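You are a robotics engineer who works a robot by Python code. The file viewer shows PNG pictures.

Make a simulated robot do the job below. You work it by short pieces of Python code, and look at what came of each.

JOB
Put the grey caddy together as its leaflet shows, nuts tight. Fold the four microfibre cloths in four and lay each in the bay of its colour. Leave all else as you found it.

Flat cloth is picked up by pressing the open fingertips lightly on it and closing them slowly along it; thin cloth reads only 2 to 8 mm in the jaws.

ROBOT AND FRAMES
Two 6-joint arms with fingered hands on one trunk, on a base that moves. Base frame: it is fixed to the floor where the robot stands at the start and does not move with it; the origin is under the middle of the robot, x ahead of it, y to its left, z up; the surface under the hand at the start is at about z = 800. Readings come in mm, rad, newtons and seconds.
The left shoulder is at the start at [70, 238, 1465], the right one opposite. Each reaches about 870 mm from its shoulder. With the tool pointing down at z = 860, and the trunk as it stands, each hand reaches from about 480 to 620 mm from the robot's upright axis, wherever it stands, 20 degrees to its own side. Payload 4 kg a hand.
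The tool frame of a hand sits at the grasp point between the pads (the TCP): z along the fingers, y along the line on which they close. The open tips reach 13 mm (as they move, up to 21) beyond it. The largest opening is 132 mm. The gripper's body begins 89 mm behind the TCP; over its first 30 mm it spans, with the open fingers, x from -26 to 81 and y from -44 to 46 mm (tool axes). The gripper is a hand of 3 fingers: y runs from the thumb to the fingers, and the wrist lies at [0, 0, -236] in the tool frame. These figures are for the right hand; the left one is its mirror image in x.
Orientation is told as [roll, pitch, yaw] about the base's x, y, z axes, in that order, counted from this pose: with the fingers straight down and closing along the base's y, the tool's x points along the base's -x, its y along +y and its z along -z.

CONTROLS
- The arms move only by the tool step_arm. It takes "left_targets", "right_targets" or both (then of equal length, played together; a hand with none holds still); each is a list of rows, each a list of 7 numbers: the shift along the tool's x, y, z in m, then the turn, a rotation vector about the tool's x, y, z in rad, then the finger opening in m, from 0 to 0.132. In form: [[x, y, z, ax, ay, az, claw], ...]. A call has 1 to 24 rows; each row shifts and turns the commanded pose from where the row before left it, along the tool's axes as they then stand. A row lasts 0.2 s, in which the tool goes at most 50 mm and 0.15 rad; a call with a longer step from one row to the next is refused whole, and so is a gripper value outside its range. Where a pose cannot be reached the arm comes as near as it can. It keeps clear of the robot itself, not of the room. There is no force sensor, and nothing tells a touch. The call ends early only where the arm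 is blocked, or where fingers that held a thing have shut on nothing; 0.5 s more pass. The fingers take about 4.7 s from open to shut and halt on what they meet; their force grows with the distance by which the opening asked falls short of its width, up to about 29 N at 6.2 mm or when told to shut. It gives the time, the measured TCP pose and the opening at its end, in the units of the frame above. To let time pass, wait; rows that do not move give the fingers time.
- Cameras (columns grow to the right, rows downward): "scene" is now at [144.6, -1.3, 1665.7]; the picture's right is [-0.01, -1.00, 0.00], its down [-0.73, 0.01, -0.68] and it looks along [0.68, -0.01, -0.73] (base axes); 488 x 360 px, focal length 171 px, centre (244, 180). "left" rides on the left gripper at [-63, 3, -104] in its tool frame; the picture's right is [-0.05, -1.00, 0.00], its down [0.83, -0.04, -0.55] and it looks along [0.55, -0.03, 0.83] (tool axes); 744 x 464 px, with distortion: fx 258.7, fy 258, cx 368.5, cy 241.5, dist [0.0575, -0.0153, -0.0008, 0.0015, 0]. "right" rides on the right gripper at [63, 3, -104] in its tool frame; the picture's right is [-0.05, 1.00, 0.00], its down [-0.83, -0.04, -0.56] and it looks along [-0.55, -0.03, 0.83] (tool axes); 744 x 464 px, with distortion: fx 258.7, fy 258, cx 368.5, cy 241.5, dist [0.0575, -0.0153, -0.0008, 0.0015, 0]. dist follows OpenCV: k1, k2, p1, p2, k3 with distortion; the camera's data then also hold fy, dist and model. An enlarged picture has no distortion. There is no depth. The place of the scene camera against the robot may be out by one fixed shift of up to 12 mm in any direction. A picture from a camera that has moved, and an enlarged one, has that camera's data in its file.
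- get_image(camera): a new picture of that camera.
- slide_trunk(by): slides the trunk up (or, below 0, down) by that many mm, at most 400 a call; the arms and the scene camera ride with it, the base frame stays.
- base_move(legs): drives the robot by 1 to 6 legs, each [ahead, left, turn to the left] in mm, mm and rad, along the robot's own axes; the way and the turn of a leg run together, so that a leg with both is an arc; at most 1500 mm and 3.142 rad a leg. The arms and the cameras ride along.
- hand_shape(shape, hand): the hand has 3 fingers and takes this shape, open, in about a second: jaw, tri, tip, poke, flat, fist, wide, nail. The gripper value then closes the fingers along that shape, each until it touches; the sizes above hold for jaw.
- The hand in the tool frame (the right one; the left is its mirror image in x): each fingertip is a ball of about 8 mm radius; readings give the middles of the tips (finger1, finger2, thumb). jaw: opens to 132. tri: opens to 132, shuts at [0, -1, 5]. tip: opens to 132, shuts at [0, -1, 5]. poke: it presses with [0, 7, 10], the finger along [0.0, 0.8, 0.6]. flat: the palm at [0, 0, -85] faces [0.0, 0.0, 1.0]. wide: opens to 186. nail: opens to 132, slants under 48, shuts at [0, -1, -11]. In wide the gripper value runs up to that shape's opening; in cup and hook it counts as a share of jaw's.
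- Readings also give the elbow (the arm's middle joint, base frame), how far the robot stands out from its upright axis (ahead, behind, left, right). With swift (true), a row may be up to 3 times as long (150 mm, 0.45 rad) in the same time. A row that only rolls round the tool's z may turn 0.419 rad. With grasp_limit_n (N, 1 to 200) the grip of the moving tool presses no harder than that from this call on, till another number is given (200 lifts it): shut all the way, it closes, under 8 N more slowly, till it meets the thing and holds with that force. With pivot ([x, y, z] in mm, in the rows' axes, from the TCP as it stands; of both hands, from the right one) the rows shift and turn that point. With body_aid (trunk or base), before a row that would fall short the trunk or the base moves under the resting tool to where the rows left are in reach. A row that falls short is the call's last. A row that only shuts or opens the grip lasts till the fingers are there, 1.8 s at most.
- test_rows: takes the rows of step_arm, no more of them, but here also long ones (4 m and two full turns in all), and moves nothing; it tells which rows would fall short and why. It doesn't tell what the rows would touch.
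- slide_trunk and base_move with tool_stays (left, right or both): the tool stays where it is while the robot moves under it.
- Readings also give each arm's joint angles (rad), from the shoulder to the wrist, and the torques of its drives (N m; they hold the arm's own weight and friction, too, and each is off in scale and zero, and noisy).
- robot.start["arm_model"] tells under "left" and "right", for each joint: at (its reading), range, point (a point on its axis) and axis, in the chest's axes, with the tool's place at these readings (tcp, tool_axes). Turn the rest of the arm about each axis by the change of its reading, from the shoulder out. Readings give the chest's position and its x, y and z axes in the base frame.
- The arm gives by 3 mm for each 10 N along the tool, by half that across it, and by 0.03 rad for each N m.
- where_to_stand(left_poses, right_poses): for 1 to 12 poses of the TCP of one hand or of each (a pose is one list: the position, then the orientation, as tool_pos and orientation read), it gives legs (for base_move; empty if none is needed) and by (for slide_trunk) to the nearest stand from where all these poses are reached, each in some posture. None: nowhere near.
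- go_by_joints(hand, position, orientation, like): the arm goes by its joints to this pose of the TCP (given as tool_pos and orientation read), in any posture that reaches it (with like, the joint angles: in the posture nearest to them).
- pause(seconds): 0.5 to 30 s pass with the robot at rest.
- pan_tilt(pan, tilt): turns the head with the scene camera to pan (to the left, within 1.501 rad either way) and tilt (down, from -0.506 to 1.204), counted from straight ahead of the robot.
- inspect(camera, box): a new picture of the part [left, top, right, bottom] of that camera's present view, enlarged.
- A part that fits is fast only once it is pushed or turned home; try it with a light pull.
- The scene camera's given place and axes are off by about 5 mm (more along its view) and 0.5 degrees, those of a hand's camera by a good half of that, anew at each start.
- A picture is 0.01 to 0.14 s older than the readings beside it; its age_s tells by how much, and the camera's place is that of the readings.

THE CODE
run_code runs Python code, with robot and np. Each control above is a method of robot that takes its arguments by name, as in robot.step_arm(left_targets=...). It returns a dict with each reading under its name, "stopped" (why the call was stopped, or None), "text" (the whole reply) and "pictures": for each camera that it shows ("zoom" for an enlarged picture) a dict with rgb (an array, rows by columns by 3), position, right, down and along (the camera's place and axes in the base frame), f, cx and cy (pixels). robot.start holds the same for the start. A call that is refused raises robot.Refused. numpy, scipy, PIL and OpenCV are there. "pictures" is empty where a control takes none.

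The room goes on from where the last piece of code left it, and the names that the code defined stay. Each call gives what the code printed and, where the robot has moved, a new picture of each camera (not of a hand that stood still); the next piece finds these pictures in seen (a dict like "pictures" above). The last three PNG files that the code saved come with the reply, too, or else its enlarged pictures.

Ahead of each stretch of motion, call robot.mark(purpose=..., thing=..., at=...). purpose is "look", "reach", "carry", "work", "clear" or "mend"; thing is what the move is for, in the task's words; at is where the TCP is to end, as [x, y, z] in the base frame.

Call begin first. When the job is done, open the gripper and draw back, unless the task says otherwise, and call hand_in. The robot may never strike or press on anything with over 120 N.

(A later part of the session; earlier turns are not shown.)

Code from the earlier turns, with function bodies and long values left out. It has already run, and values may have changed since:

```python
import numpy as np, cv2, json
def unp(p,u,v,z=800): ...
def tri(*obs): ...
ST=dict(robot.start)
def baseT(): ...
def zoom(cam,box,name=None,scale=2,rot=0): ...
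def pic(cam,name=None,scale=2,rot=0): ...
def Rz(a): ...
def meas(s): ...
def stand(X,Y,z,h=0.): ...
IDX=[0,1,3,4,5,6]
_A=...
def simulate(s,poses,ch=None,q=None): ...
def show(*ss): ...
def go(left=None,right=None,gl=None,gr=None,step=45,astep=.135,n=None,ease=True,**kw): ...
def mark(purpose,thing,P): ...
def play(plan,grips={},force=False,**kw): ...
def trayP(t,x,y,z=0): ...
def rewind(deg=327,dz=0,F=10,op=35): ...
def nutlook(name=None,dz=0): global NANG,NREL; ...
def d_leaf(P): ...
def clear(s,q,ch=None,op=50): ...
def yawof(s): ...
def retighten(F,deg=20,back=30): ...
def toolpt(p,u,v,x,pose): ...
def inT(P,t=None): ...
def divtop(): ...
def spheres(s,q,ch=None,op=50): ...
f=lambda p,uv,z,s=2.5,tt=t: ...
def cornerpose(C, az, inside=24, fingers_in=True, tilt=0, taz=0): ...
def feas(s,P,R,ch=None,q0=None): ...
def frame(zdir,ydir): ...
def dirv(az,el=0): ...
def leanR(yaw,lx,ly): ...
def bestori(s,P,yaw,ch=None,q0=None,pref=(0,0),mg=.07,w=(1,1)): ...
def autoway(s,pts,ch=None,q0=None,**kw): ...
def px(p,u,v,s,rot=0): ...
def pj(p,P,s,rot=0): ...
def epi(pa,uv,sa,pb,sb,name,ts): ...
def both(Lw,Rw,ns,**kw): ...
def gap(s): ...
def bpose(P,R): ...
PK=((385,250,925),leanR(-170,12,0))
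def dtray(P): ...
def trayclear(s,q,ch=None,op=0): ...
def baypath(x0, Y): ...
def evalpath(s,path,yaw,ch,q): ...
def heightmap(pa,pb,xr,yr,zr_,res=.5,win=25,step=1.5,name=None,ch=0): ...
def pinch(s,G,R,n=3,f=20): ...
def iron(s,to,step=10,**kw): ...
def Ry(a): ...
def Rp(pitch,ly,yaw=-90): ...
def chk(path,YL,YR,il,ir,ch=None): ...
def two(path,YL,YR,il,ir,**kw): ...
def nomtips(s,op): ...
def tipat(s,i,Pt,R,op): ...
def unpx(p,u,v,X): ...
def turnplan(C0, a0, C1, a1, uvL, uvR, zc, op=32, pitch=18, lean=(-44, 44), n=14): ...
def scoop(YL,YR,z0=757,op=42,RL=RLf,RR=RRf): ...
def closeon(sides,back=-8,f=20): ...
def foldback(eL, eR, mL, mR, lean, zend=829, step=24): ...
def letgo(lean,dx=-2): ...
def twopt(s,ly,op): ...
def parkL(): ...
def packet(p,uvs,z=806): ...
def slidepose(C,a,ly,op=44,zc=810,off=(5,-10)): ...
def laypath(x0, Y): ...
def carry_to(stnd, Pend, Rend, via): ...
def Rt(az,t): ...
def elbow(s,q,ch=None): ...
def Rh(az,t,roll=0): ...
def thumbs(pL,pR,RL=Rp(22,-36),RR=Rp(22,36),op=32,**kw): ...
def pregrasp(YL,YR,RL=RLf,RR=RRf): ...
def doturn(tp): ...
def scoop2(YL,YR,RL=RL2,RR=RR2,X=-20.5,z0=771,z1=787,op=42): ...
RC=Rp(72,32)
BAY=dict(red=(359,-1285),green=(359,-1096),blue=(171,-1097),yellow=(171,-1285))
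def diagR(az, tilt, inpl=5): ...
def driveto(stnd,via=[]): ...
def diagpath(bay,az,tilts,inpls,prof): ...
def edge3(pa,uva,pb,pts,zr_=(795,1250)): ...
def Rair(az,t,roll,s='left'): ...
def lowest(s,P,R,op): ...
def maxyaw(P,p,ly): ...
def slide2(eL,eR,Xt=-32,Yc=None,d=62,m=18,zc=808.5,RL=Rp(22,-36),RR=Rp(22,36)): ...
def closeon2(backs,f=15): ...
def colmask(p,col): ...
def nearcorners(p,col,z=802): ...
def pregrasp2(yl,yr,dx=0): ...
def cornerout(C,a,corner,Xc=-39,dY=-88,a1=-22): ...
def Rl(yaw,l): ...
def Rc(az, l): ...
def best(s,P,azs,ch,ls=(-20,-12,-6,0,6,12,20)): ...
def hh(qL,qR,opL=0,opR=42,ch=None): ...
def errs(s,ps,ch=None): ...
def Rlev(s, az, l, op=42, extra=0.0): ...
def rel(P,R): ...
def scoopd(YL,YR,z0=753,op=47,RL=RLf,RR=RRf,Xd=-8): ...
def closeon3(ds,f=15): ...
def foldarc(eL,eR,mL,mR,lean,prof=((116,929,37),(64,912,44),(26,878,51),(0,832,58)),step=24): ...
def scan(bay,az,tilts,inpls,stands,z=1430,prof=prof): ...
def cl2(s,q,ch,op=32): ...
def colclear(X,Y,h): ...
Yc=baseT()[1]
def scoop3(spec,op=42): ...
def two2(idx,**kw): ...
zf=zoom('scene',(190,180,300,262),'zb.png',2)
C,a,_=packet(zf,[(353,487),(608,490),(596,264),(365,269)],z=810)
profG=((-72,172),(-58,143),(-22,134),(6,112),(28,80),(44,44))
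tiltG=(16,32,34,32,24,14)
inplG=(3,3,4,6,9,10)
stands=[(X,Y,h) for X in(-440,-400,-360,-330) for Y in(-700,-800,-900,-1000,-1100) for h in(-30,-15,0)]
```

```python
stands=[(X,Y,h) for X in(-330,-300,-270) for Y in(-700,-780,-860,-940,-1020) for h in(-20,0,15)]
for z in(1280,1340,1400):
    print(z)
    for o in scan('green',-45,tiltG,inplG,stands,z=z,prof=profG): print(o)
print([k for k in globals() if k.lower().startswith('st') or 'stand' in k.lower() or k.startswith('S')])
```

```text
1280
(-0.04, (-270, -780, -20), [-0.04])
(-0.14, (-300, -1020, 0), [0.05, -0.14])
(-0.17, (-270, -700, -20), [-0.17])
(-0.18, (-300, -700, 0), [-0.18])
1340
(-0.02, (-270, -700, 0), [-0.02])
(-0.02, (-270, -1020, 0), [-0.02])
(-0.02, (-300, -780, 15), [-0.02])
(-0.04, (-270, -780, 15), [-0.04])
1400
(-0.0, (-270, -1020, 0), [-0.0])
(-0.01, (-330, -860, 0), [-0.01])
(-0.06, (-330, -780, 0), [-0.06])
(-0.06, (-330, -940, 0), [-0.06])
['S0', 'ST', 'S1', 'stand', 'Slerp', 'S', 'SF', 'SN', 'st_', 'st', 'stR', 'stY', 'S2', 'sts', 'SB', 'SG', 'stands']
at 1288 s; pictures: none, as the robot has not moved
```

```python
for k in ('st_','st','stR','stY','S2','sts','SB','SG','S0','S1','SF','SN'):
    print(k,str(globals()[k])[:200])
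print(_A['right'][5].round(2),IDX)
dp=diagpath('green',-45,tiltG,inplG,profG)
for P,R in dp: print(P.round(),R[:,2].round(2),(P-236*R[:,2]).round())
for stn in [(-300,-940,1340,0),(-270,-900,1400,0),(-300,-900,1340,-10)]:
    ch=stand(*stn[:3],np.radians(stn[3]));q=None
    for P,R in dp:
        m,q=feas('right',P,R,ch,q);print(stn,round(m,2),q.round(2))
```

```text
st_ (-180, -1131, 1400, 10)
st (-340, -1080, 5)
stR (-200, -1131, np.float64(0.17453292519943295))
stY (-335, -990, 0.0)
S2 (-55, -338, np.float64(0.3490658503988659))
sts [(-441, -820, 0), (-441, -870, 0), (-441, -920, 0), (-441, -970, 0), (-400, -820, 0), (-400, -870, 0), (-400, -920, 0), (-400, -970, 0), (-360, -820, 0), (-360, -870, 0), (-360, -920, 0), (-360, -970,
SB (-441, -820, 0.0)
SG (-45, -550, np.float64(0.3665191429188092))
S0 (array([  52.5, -260.4,  817.4]), array([[ 0.1,  0.9,  0.3],
       [ 0.7, -0.3,  0.7],
       [ 0.7,  0.2, -0.7]]))
S1 (-22, -358, 0.0)
SF [  472.7 -1193.      0. ]
SN [   58.7 -1194.1     0. ]
[[-1.1  3. ]
 [-0.4  2.6]
 [ 0.   0. ]
 [ 0.   2.5]
 [-2.9  2.9]
 [-2.   2. ]
 [-3.   3. ]] [0, 1, 3, 4, 5, 6]
[  308. -1045.   977.] [-0.2  0.2 -1. ] [  345. -1100.  1204.]
[  318. -1055.   948.] [-0.3  0.4 -0.8] [  398. -1152.  1148.]
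[  343. -1080.   939.] [-0.3  0.4 -0.8] [  425. -1185.  1134.]
[  363. -1100.   917.] [-0.3  0.5 -0.8] [  434. -1206.  1116.]
[  379. -1116.   885.] [-0.2  0.4 -0.9] [  420. -1209.  1098.]
[  390. -1127.   849.] [-0.1  0.3 -1. ] [  401. -1196.  1075.]
(-300, -940, 1340, 0) 0.09 [ 0.9 -0.1  0.   0.9  0.2 -1.9  1. ]
(-300, -940, 1340, 0) -0.2 [ 1.1 -0.   0.   0.4  0.4 -1.8  0.9]
(-300, -940, 1340, 0) -0.45 [ 1.1  0.   0.   0.4  0.5 -1.8  0.8]
(-300, -940, 1340, 0) -0.57 [ 1.1  0.   0.   0.4  0.5 -1.7  0.8]
(-300, -940, 1340, 0) -0.51 [ 1.   0.   0.   0.4  0.4 -1.6  0.8]
(-300, -940, 1340, 0) -0.44 [ 1.   0.   0.   0.4  0.3 -1.4  0.7]
(-270, -900, 1400, 0) 0.12 [ 0.7 -0.1  0.   1.   0.2 -1.9  0.9]
(-270, -900, 1400, 0) -0.13 [ 1.   0.   0.   0.4  0.4 -1.7  0.8]
(-270, -900, 1400, 0) -0.4 [ 1.   0.1  0.   0.4  0.5 -1.8  0.7]
(-270, -900, 1400, 0) -0.53 [ 0.9  0.1  0.   0.4  0.5 -1.7  0.7]
(-270, -900, 1400, 0) -0.5 [ 0.9  0.1  0.   0.4  0.4 -1.5  0.7]
(-270, -900, 1400, 0) -0.44 [ 0.9  0.1  0.   0.4  0.3 -1.3  0.7]
(-300, -900, 1340, -10) 0.13 [ 1.2 -0.2  0.   0.3  0.1 -1.6  0.8]
(-300, -900, 1340, -10) -0.53 [ 1.1 -0.1  0.   0.4  0.3 -1.8  0.8]
(-300, -900, 1340, -10) -0.77 [ 1.1 -0.1  0.   0.4  0.4 -1.8  0.8]
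(-300, -900, 1340, -10) -0.88 [ 1.1 -0.1  0.   0.4  0.4 -1.7  0.8]
(-300, -900, 1340, -10) -0.83 [ 1.  -0.1  0.   0.4  0.3 -1.5  0.7]
(-300, -900, 1340, -10) -0.76 [ 1.  -0.1  0.   0.4  0.2 -1.4  0.7]
at 1288 s; pictures: none, as the robot has not moved
```

```python
def evalplan(az,tilts,inpls,stn,prof=profG,bay='green'):
    dp=diagpath(bay,az,tilts,inpls,prof);ch=stand(*stn[:3],np.radians(stn[3]));q=None;ms=[];tc=[];lf=[]
    for P,R in dp:
        m,q=feas('right',P,R,ch,q);ms.append(round(m,2))
        if m<0: return (m,ms,None,None)
        tc.append(trayclear('right',q,ch,op=20));lf.append(round(cl2('right',q,ch,20)[0]))
    return min(ms),ms,min(tc),min(lf)
res=[]
for az in(-45,45,135,-135):
    out=[]
    for X in(-280,-240,-200):
        for Y in(-800,-900,-1000,-1100,-1200):
            for h in(-15,0,15):
                r=evalplan(az,tiltG,inplG,(X,Y,1400,h));out.append((r[0],(X,Y,h),r[1:]))
    print(az)
    for o in sorted(out,key=lambda o:-o[0])[:5]: print('  ',o)
```

```text
-45
   (0.09, (-200, -800, 15), ([0.13, 0.09, 0.1, 0.2, 0.37, 0.56], (10, 'plate', 'finger'), 63))
   (0.03, (-240, -1100, 15), ([0.03, 0.19, 0.27, 0.36, 0.34, 0.3], (10, 'plate', 'finger'), 63))
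   (0.02, (-240, -900, 15), ([0.02, 0.07, 0.14, 0.26, 0.42, 0.59], (10, 'plate', 'finger'), 63))
   (0.01, (-240, -1000, 15), ([0.01, 0.1, 0.17, 0.29, 0.43, 0.45], (10, 'plate', 'finger'), 63))
   (-0.024941164662440563, (-280, -900, 15), ([0.06, 0.14, -0.02], None, None))
45
   (-0.0173244969580172, (-240, -800, 0), ([0.02, -0.02], None, None))
   (-0.02565919492511206, (-240, -900, 0), ([-0.03], None, None))
   (-0.12214408589530555, (-240, -1200, 15), ([-0.12], None, None))
   (-0.13247218216596937, (-280, -1100, 0), ([-0.13], None, None))
   (-0.16039939178114995, (-240, -800, 15), ([-0.16], None, None))
135
   (0.38, (-280, -800, 15), ([0.41, 0.54, 0.45, 0.39, 0.38, 0.41], (15, 'divider', 'finger'), 38))
   (0.33, (-240, -800, 15), ([0.33, 0.51, 0.46, 0.39, 0.37, 0.39], (15, 'divider', 'finger'), 38))
   (0.29, (-200, -800, 15), ([0.29, 0.46, 0.45, 0.39, 0.37, 0.38], (15, 'divider', 'finger'), 38))
   (0.16, (-280, -900, 15), ([0.34, 0.32, 0.21, 0.16, 0.17, 0.23], (15, 'divider', 'finger'), 38))
   (0.11, (-280, -800, 0), ([0.41, 0.26, 0.16, 0.11, 0.13, 0.2], (15, 'divider', 'finger'), 38))
-135
   (0.48, (-280, -800, 15), ([0.48, 0.55, 0.55, 0.53, 0.48, 0.5], (3, 'handle', 'cam'), 82))
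   (0.39, (-280, -900, 15), ([0.43, 0.45, 0.42, 0.4, 0.39, 0.42], (3, 'handle', 'cam'), 82))
   (0.38, (-280, -800, 0), ([0.38, 0.43, 0.47, 0.48, 0.44, 0.4], (3, 'handle', 'cam'), 82))
   (0.38, (-240, -800, 15), ([0.42, 0.45, 0.44, 0.42, 0.38, 0.41], (3, 'handle', 'cam'), 82))
   (0.35, (-240, -800, 0), ([0.35, 0.42, 0.48, 0.5, 0.46, 0.39], (3, 'handle', 'cam'), 82))
at 1288 s; pictures: none, as the robot has not moved
```

```python
for az,Xs,Ys,hs in((-45,(-280,-250,-220),(-800,-880,-960,-1040),(15,25,35)),(135,(-380,-340,-300),(-700,-760,-820),(0,10,20))):
    out=[]
    for z in(1400,1460):
      for X in Xs:
        for Y in Ys:
            for h in hs:
                r=evalplan(az,tiltG,inplG,(X,Y,z,h));out.append((r[0],(X,Y,z,h),r[1:]))
    print(az)
    for o in sorted(out,key=lambda o:-o[0])[:7]: print('  ',o)
for az,stn in((135,(-340,-760,1400,10)),(-45,(-250,-960,1400,25))):
    ch=stand(*stn[:3],np.radians(stn[3]));q=None
    for P,R in diagpath('green',az,tiltG,inplG,profG):
        m,q=feas('right',P,R,ch,q);print(az,P.round(),round(m,2),np.round(q,2).tolist(),trayclear('right',q,ch,20),clear('right',q,ch,20))
```

```text
-45
   (0.47, (-220, -880, 1460, 35), ([0.52, 0.55, 0.47, 0.5, 0.67, 0.81], (10, 'plate', 'finger'), 63))
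   (0.45, (-220, -960, 1460, 35), ([0.47, 0.46, 0.45, 0.5, 0.66, 0.82], (10, 'plate', 'finger'), 63))
   (0.43, (-220, -960, 1400, 35), ([0.45, 0.45, 0.43, 0.47, 0.62, 0.75], (10, 'plate', 'finger'), 63))
   (0.4, (-250, -880, 1460, 35), ([0.65, 0.46, 0.4, 0.45, 0.52, 0.58], (10, 'plate', 'finger'), 63))
   (0.4, (-250, -960, 1460, 35), ([0.43, 0.41, 0.4, 0.46, 0.63, 0.75], (10, 'plate', 'finger'), 63))
   (0.38, (-250, -880, 1400, 35), ([0.54, 0.47, 0.38, 0.4, 0.58, 0.76], (10, 'plate', 'finger'), 63))
   (0.37, (-280, -960, 1460, 35), ([0.4, 0.37, 0.38, 0.39, 0.41, 0.46], (10, 'plate', 'finger'), 63))
135
   (0.58, (-340, -760, 1400, 20), ([0.59, 0.72, 0.66, 0.6, 0.58, 0.61], (15, 'divider', 'finger'), 38))
   (0.57, (-300, -700, 1400, 20), ([0.57, 0.73, 0.67, 0.63, 0.58, 0.59], (15, 'divider', 'finger'), 38))
   (0.55, (-300, -700, 1460, 20), ([0.55, 0.78, 0.73, 0.67, 0.63, 0.62], (15, 'divider', 'finger'), 38))
   (0.52, (-300, -760, 1460, 20), ([0.66, 0.67, 0.61, 0.55, 0.52, 0.55], (15, 'divider', 'finger'), 38))
   (0.48, (-340, -820, 1400, 20), ([0.53, 0.62, 0.54, 0.48, 0.48, 0.51], (15, 'divider', 'finger'), 38))
   (0.48, (-300, -700, 1400, 10), ([0.48, 0.64, 0.56, 0.51, 0.5, 0.53], (15, 'divider', 'finger'), 38))
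   (0.48, (-300, -760, 1400, 20), ([0.48, 0.63, 0.58, 0.55, 0.51, 0.53], (15, 'divider', 'finger'), 38))
135 [  410. -1147.   977.] -0.11 [1.19, 0.33, 0.0, 0.1, -0.09, -1.12, -2.45] (60, 'handle', 'finger') leaflet 132 (wrist) wall 262 (finger)
135 [  400. -1137.   948.] -1.76 [1.26, 0.25, 0.0, 0.08, -0.5, -0.79, -2.07] (169, 'nutF', 'finger') leaflet 127 (wrist) wall 175 (finger)
135 [  375. -1112.   939.] -2.12 [1.27, 0.19, 0.0, 0.08, -0.63, -0.82, -1.9] (186, 'nutF', 'finger') leaflet 107 (wrist) wall 170 (finger)
135 [  355. -1092.   917.] -2.09 [1.23, 0.15, 0.0, 0.08, -0.63, -0.86, -1.86] (169, 'farwall', 'finger') leaflet 71 (wrist) wall 186 (finger)
135 [  339. -1076.   885.] -1.68 [1.17, 0.15, 0.0, 0.08, -0.47, -0.91, -1.99] (107, 'farwall', 'finger') leaflet 33 (wrist) wall 226 (finger)
135 [  328. -1065.   849.] -0.01 [0.93, 0.17, 0.0, 0.19, -0.22, -1.1, -2.2] (15, 'divider', 'finger') leaflet 39 (fore0) wall 333 (finger)
-45 [  308. -1045.   977.] 0.09 [0.27, 0.44, 0.0, 1.63, 0.75, -1.92, 1.36] (99, 'handle', 'finger') leaflet 63 (cam) wall 304 (cam)
-45 [  318. -1055.   948.] 0.15 [0.36, 0.49, 0.0, 1.26, 1.0, -1.85, 1.19] (66, 'handle', 'finger') leaflet 91 (finger) wall 257 (fore0)
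-45 [  343. -1080.   939.] 0.18 [0.45, 0.52, 0.0, 1.05, 1.01, -1.82, 1.06] (51, 'handle', 'finger') leaflet 115 (finger) wall 230 (fore0)
-45 [  363. -1100.   917.] 0.27 [0.5, 0.53, 0.0, 0.9, 0.97, -1.74, 0.95] (53, 'handle', 'finger') leaflet 136 (finger) wall 221 (fore0)
-45 [  379. -1116.   885.] 0.43 [0.44, 0.53, 0.0, 0.93, 0.91, -1.58, 0.92] (35, 'plate', 'finger') leaflet 152 (finger) wall 230 (cam)
-45 [  390. -1127.   849.] 0.59 [0.38, 0.5, 0.0, 0.97, 0.77, -1.42, 0.92] (10, 'plate', 'finger') leaflet 163 (finger) wall 233 (cam)
at 1288 s; pictures: none, as the robot has not moved
```

```python
mark('work','green cloth, slide its open corner over the edge',[-78,Yc-108,802])
cornerout(C,a,np.array([48,-303,808]),Xc=-42);show()
zf=zoom('scene',(190,180,300,262),'zb.png',2);pl=pic('left','pl.png',2);pr=pic('right','pr.png',2)
```

```text
left (154.8225238708546, 0.0)
right (0.016919925884672435, 0.12044931751425889)
Traceback (most recent call last):
  File "code392", line 6, in cornerout
    doturn(tp);PR,RR=meas('right')
    ~~~~~~^^^^
  File "code326", line 3, in doturn
    go(**{s:[(tp[s][0][0]+[0,0,30],tp[s][0][1]),tp[s][0]] for s in tp},gl=32,gr=32,step=28)
    ~~^^^^^^^^^^^^^^^^^^^^^^^^^^^^^^^^^^^^^^^^^^^^^^^^^^^^^^^^^^^^^^^^^^^^^^^^^^^^^^^^^^^^^
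  File "code17", line 48, in go
    return play({s:interp(w,N,ease) for s,w in ways.items()},dict(left=gl,right=gr),**kw)
  File "code20", line 27, in play
    if t: raise Exception(f'{s} path out of reach ({w:.0f}): {t}')
          ^^^^^^^^^^^^^^^^^^^^^^^^^^^^^^^^^^^^^^^^^^^^^^^^^^^^^^^^
Exception: left path out of reach (16): row 7 (row 7: the arm is stretched; short by 13.0 mm and 0.0 rad; the last pose is in reach with the trunk moved by -100.0 mm; with body_aid the robot looks for a place from which the rows are in reach)
at 1288 s; pictures: scene
```

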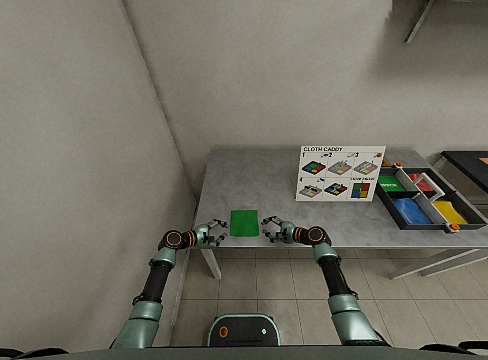

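```python
corner=np.array([48,-303,808]);a1=-22;Xc=-42
M=Rz(np.radians(a1-a))[:2,:2];rel=M@(corner-C)[:2];Yq=baseT()[1]-88;C1=np.array([Xc,Yq])-rel;print(C1)
for uvL,ll,pt in(((22,36),-48,22),((10,36),-50,22),((10,36),-47,22),((0,36),-50,22),((10,36),-50,28),((15,36),-50,32)):
    tp=turnplan(C,a,C1,a1,uvL,(5,-32),810.5,lean=(ll,42),pitch=pt,n=8)
    ql=simulate('left',tp['left']);qr=simulate('right',tp['right'])
    d=min(min(np.linalg.norm(p-p2)-r-r2 for p,r,_ in spheres('left',x,None,32) for p2,r2,_ in spheres('right',y,None,32)) for x,y in zip(ql[2],qr[2]))
    print(uvL,ll,pt,np.round(ql[:2],2),np.round(qr[:2],2),round(d),np.round(ql[2][0],2).tolist(),np.round(ql[2][-1],2).tolist())
```

```text
[  39.9 -295.5]
(22, 36) -48 22 [188.1   0. ] [0.  0.1] 36 [0.74, -0.04, 0.0, 0.19, 1.11, -0.93, -0.87] [0.9, -0.14, 0.0, 0.08, 1.32, -0.81, -1.17]
(10, 36) -50 22 [0. 0.] [0.  0.1] 34 [0.63, -0.03, 0.0, 0.37, 1.1, -0.99, -0.81] [0.3, -0.15, 0.0, 0.88, 0.88, -1.03, -0.58]
(10, 36) -47 22 [ 0.1 -0. ] [0.  0.1] 34 [0.54, -0.05, 0.0, 0.56, 0.98, -1.0, -0.68] [0.27, -0.17, 0.0, 0.95, 0.79, -1.02, -0.51]
(0, 36) -50 22 [0.1 0. ] [0.  0.1] 34 [0.53, -0.03, 0.0, 0.54, 1.05, -1.03, -0.74] [0.26, -0.15, 0.0, 0.94, 0.87, -1.05, -0.57]
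(10, 36) -50 28 [0.1 0. ] [0.  0.1] 34 [0.51, -0.03, 0.0, 0.56, 1.11, -0.98, -0.85] [0.25, -0.16, 0.0, 0.94, 0.91, -0.99, -0.68]
(15, 36) -50 32 [0. 0.] [0.  0.1] 35 [0.5, -0.03, 0.0, 0.57, 1.15, -0.95, -0.93] [0.23, -0.16, 0.0, 0.95, 0.95, -0.95, -0.76]
at 1288 s; pictures: none, as the robot has not moved
```

```python
tp=turnplan(C,a,C1,a1,(8,37),(5,-32),810.5,lean=(-53,42),pitch=26,n=8)
for s in tp: print(s,simulate(s,tp[s])[:2],lowest(s,*tp[s][0],32))
assert simulate('left',tp['left'])[0]<1
mark('work','green cloth, slide its open corner over the edge',tp['right'][-1][0])
doturn(tp);PR,RR_=meas('right')
mark('reach','green cloth',[-78,Yq-20,802])
go(right=[(PR+[-3,-6,26],RR_),([-30,Yq-38,850],Rp(52,38)),([-78,Yq-20,802],RC)],gr=42,step=32);show()
zf=zoom('scene',(190,180,300,262),'zb.png',2);pl=pic('left','pl.png',2);pr=pic('right','pr.png',2)
```

```text
left (0.08720998768952644, 0.030157067309408703) (0.2, (np.float64(802.4), 'finger'))
right (0.006122553423981382, 0.10753025272138945) (0.11, (np.float64(802.3), 'finger'))
left [  83.3 -260.7  824.7] rpy [  38.8  -45.9 -120. ] grip 31.9 q [0.28, -0.14, 0.89, 0.98, -1.03, -0.7]
right [ -80.6 -351.8  798.9] rpy [ 74.5   9.4 -59.3] grip 41.8 q [-0.45, 0.0, 1.27, 2.17, -0.69, -2.3]
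at 1294 s; pictures: scene, right, left, zb.png, pl.png, pr.png
```

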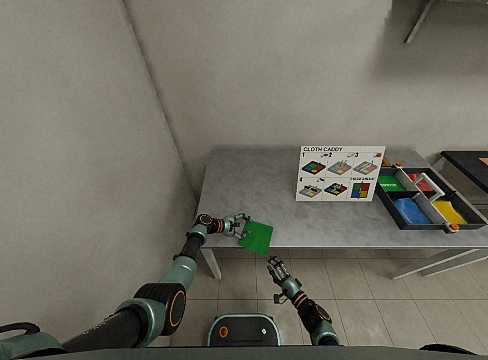

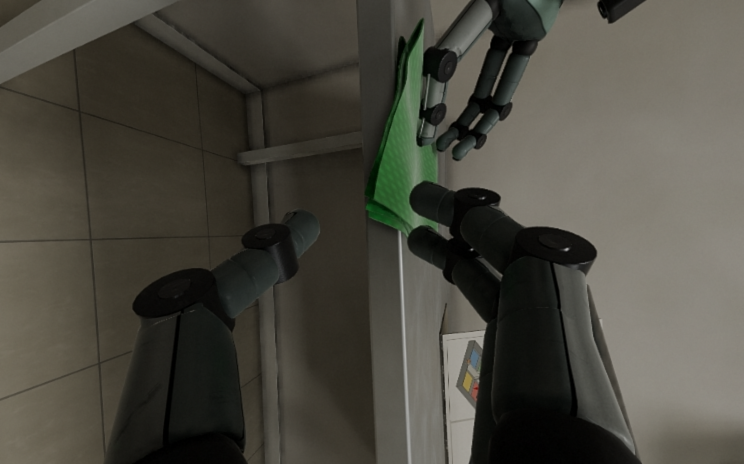

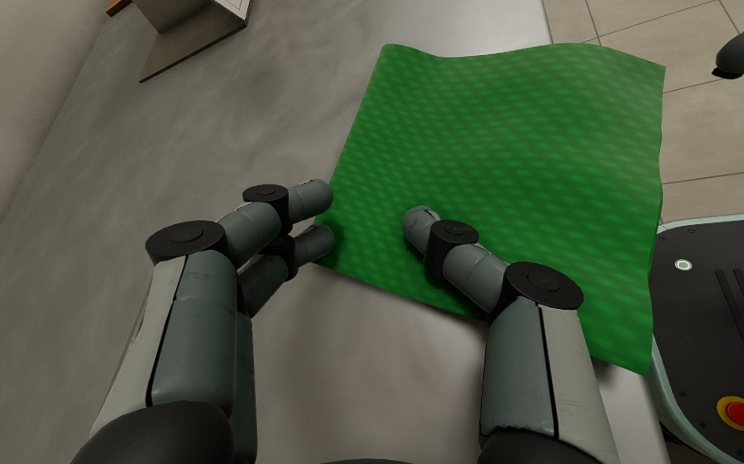

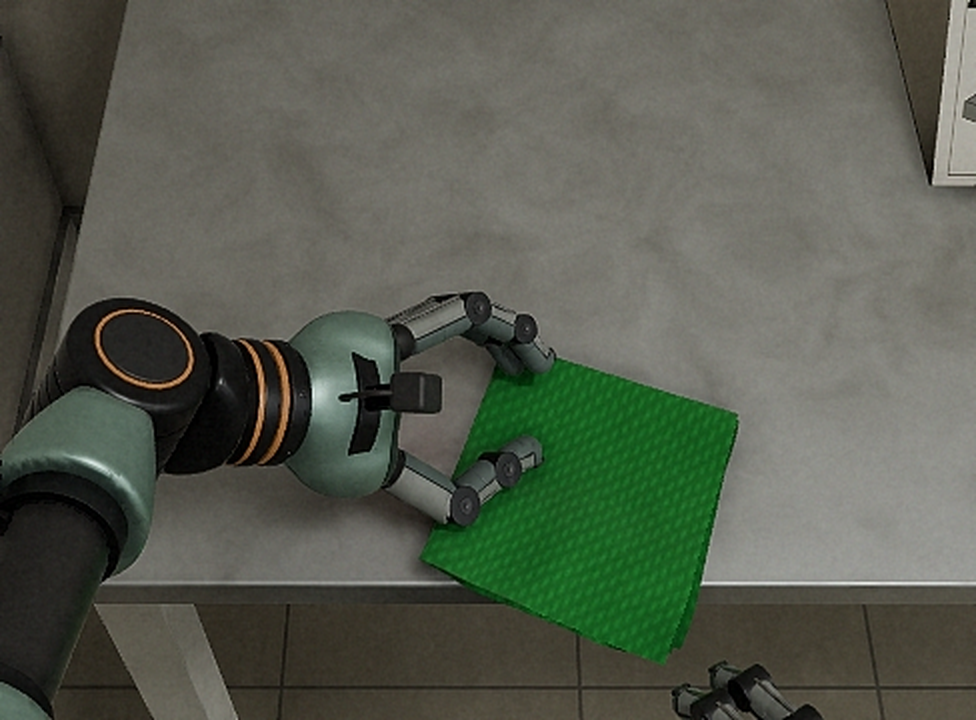

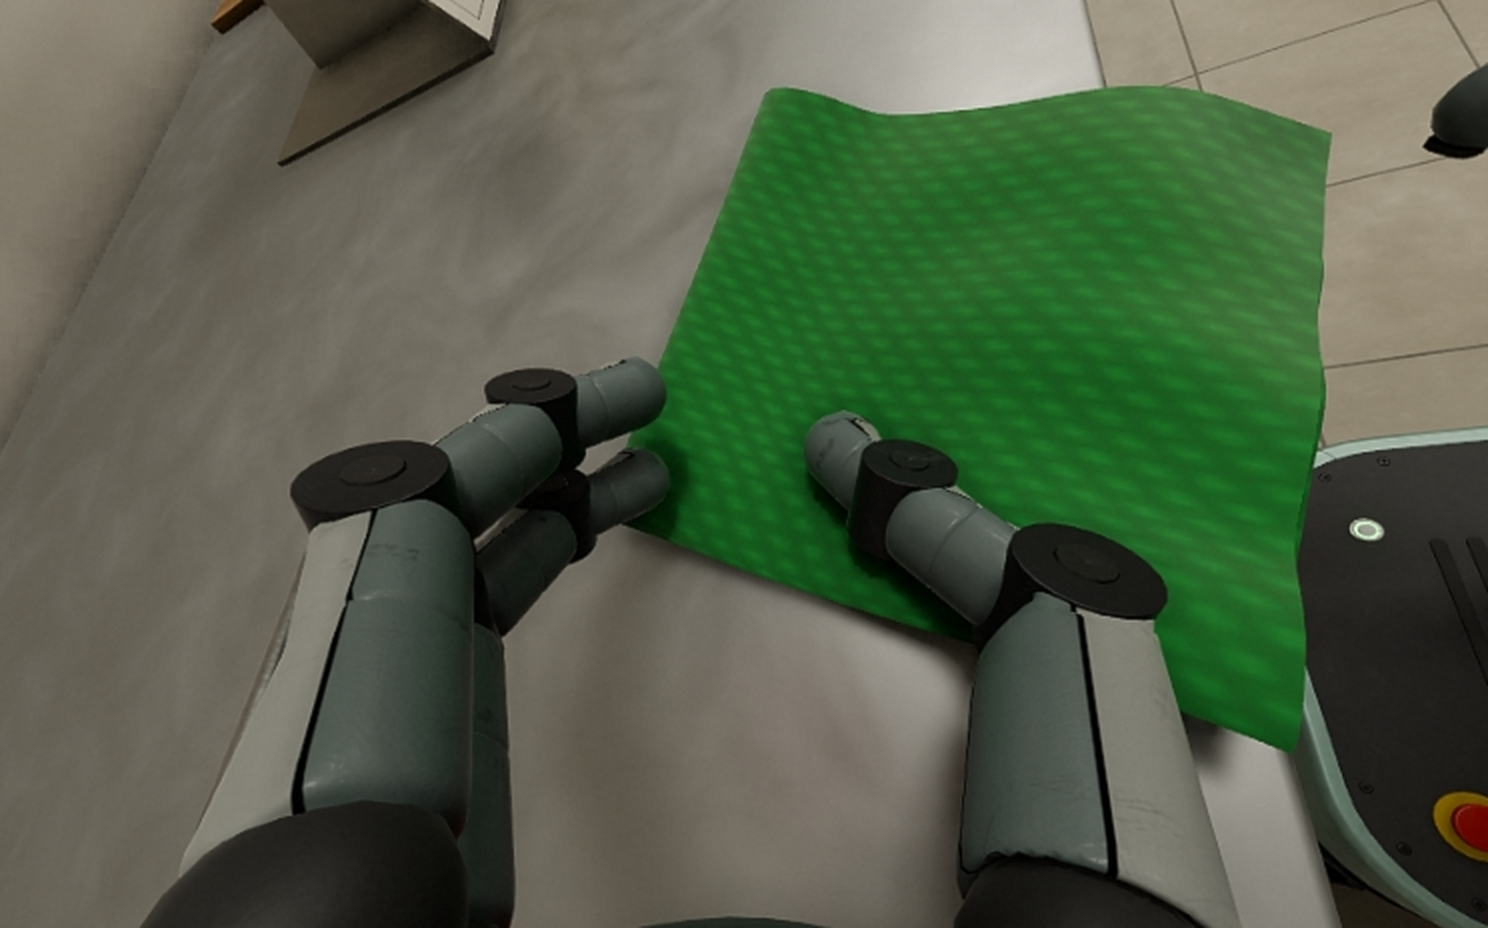

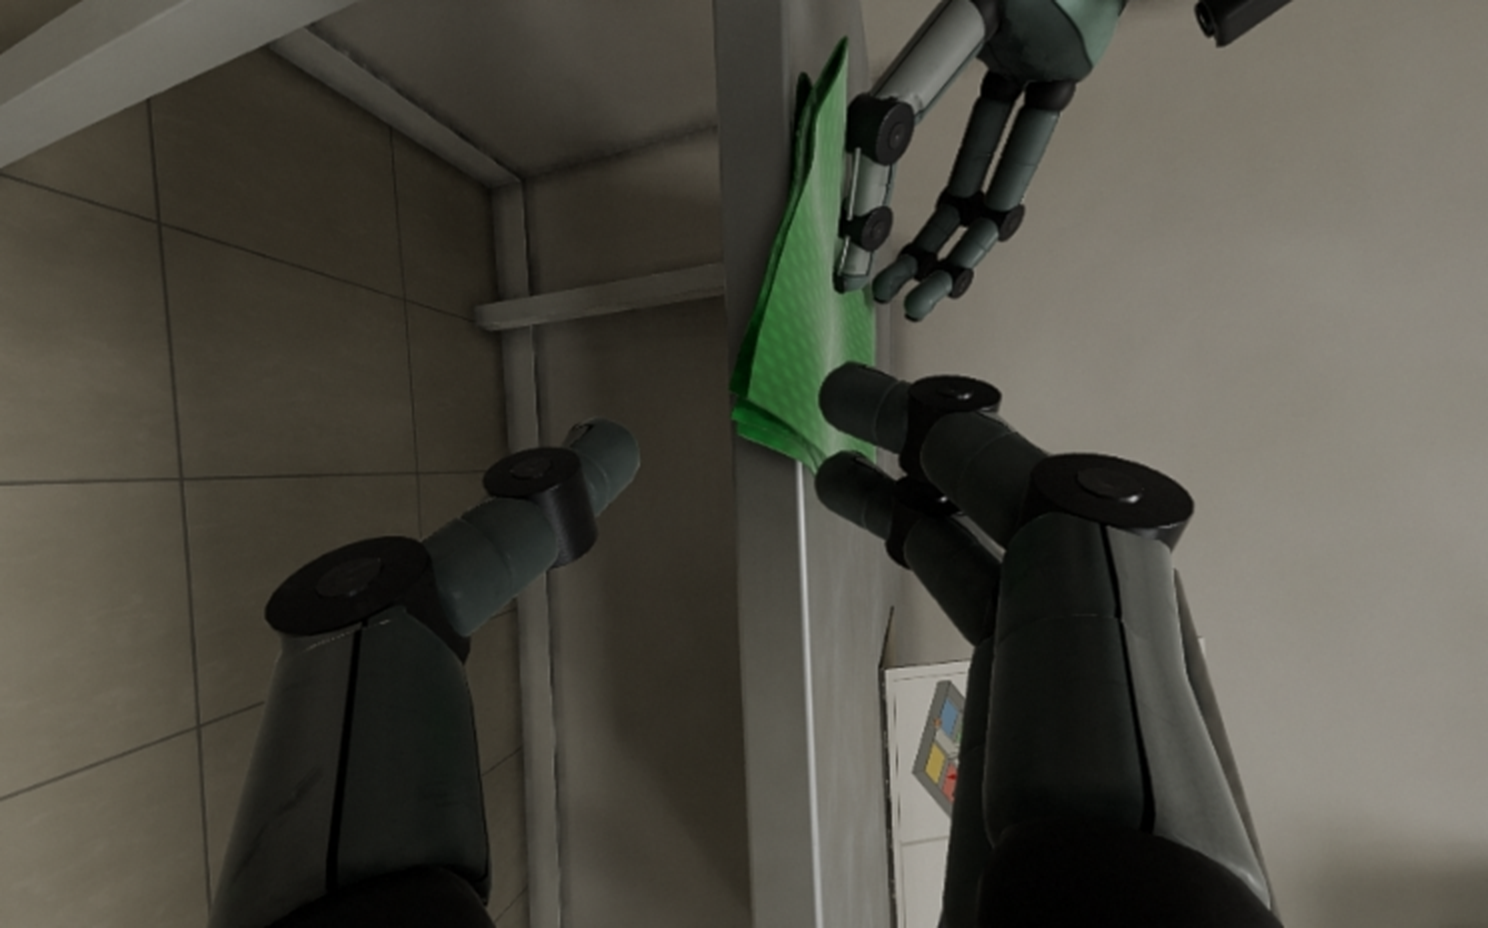

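```python
z2=zoom('right',(340,175,430,245),'zr.png',1);z3=zoom('scene',(252,238,282,262),'zb.png',2)
print('top',tri(px(pl,1331,133,2),px(pr,748,397,2),px(zf,666,661,2)))
print('2nd',tri(px(pr,729,391,2),px(zf,664,662,2)))
print('bottom',tri(px(pr,739,434,2),px(zf,684,646,2)))
```

```text
top (array([ -42.7, -332.7,  791.7]), [0.5, 0.6, 1.1])
2nd (array([ -41.3, -331.5,  785.6]), [2.0, 2.0])
bottom (array([ -32.7, -343.4,  785. ]), [1.1, 1.1])
at 1294 s; pictures: zr.png, zb.png
```

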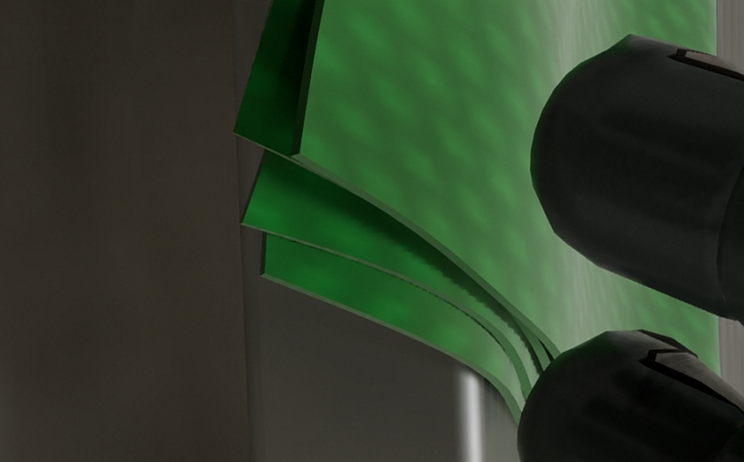

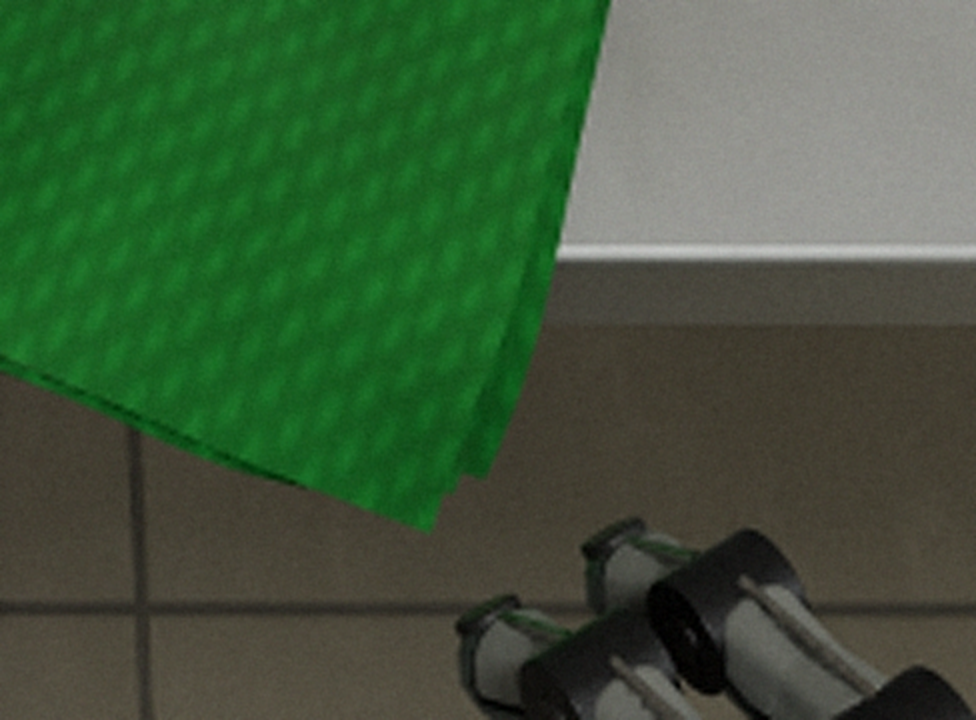

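```python
PL,RL_=meas('left')
mark('work','green cloth, slide its open corner over the edge',PL+[-6,-4,0])
go(left=[(PL+[-6.5,-4,0],RL_)],n=2)
mark('reach','green cloth',[-15,-330,815])
scoop2(None,-328,RR=RC,X=-18.5,z0=765,z1=786);show()
z2=zoom('right',(270,160,450,300),'zr.png',1);z3=zoom('scene',(240,225,290,262),'zb.png',2)
```

```text
left [  77.  -264.3  824.7] rpy [  38.9  -45.9 -120. ] grip 31.9 q [0.25, -0.14, 0.92, 0.97, -1.03, -0.69]
right [ -13.8 -330.5  815.9] rpy [ 74.4   9.4 -59.2] grip 41.8 q [-0.32, -0.04, 1.27, 1.99, -0.61, -2.12]
at 1296 s; pictures: scene, right, left, zr.png, zb.png
```

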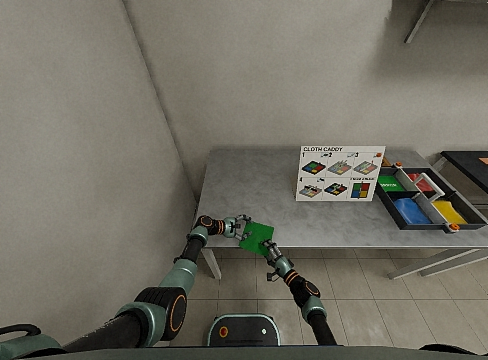

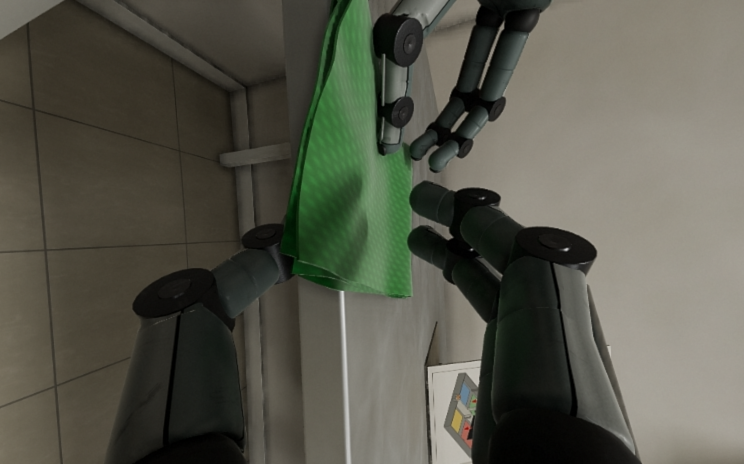

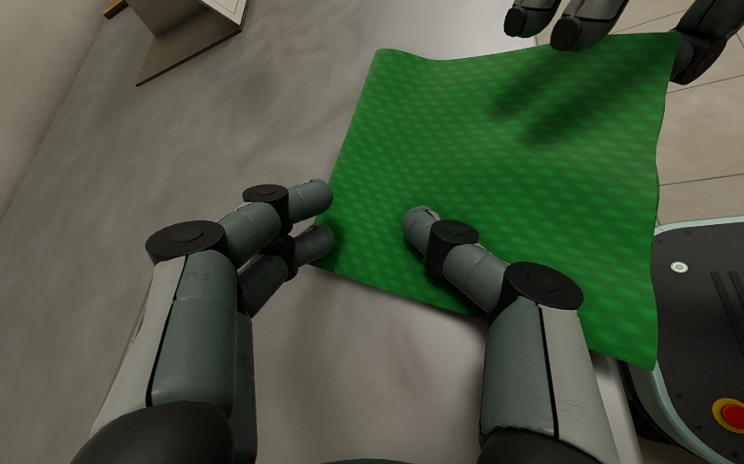

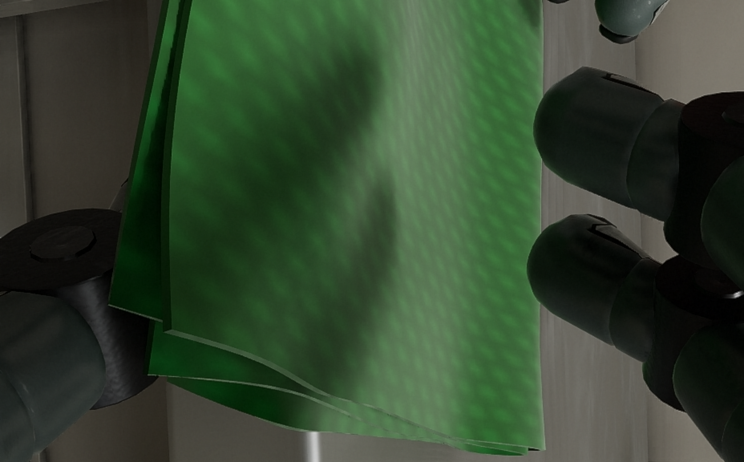

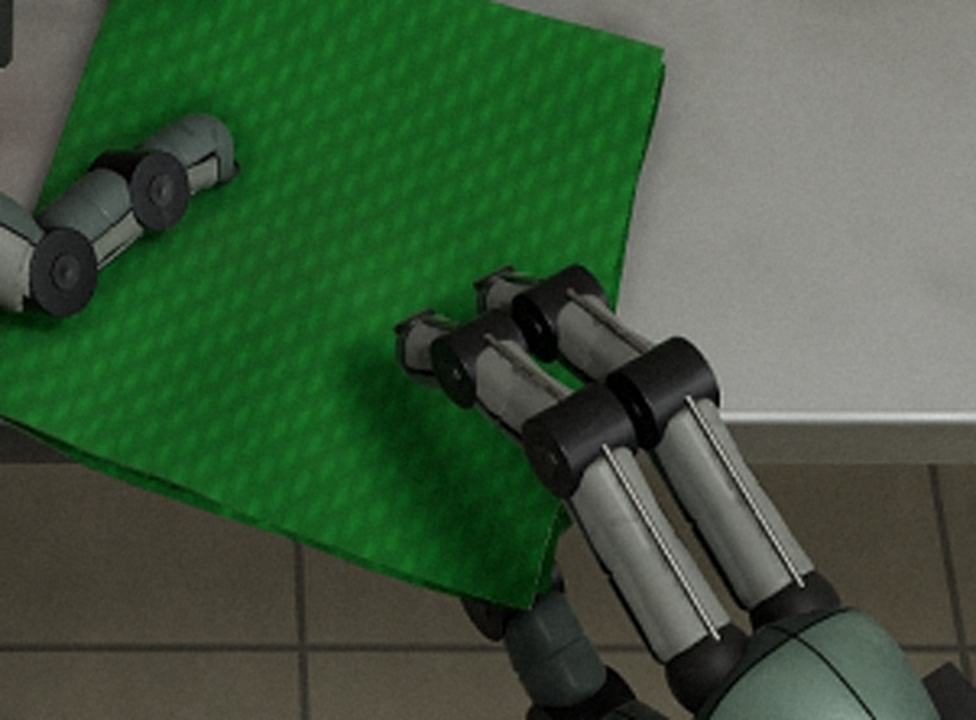

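```python
closeon2(dict(right=-1),20)
z2=zoom('right',(290,170,430,290),'zr.png',1);z3=zoom('scene',(240,225,290,262),'zb.png',2)
```

```text
{'right': [19.6, 22.6, 17.6]}
at 1300 s; pictures: scene, right, zr.png, zb.png
```

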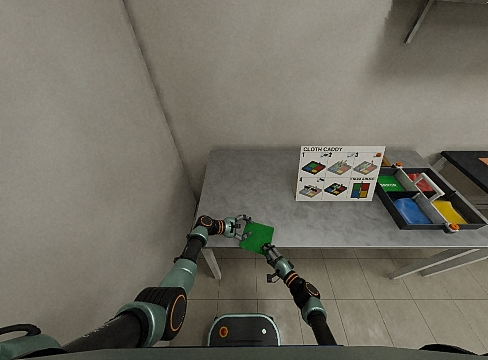

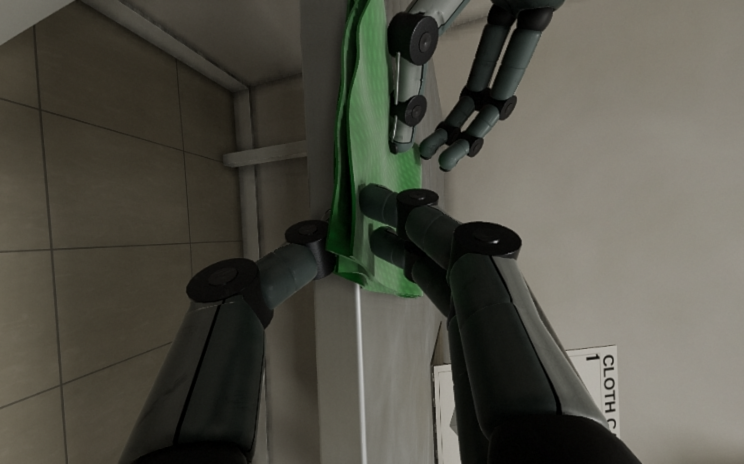

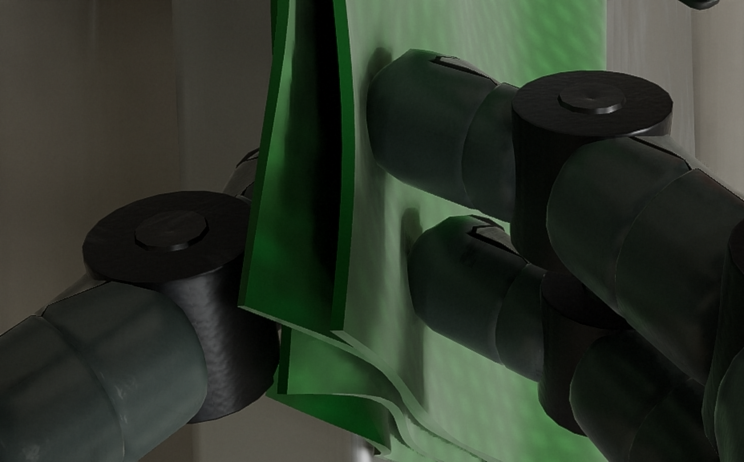

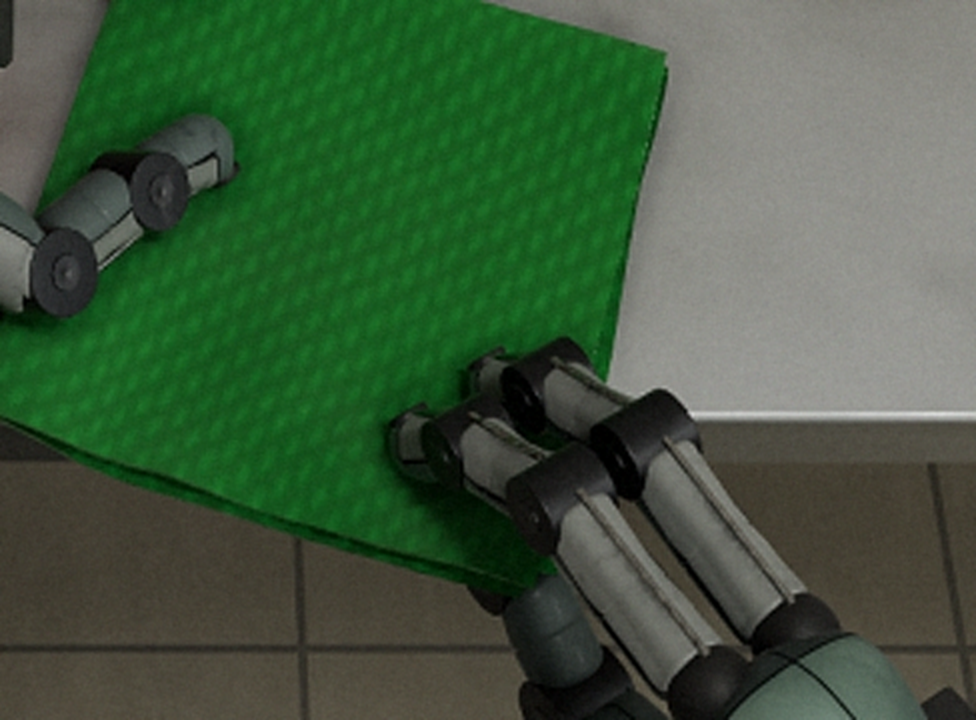

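```python
PL,RL_=meas('left'); PR,RR_=meas('right')
mark('carry','green cloth',[95,-420,1015])
Lw=[(PL+[-5,15,30],RL_),([50,-180,900],Rp(22,-54)),([10,-100,950],Rp(15,-35)),([-30,-30,985],Rp(10,-15))]
Rw=[(PR,RR_),([0,-333,850],Rp(62,32)),([45,-348,930],Rp(40,28)),([95,-420,1015],Rp(14,12))]
plan=both(Lw,Rw,[2,3,5,6])
play(plan);show();print(gap('right'))
z3=zoom('scene',(230,170,340,252),'zb.png',2);pl=pic('left','pl.png',2);pr=pic('right','pr.png',2)
```

```text
left [-30.4 -29.9 984.2] rpy [ 10.2 -14.6 -92.7] grip 31.7 q [-0.05, 0.17, 2.14, 0.44, -1.87, 0.17]
right [  96.2 -420.2 1016.8] rpy [ 14.7  11.5 -87.2] grip 0.0 q [0.3, -0.02, 1.82, 0.19, -1.86, 0.07]
[20.4 23.4 18.4]
at 1305 s; pictures: scene, right, left, zb.png, pl.png, pr.png
```

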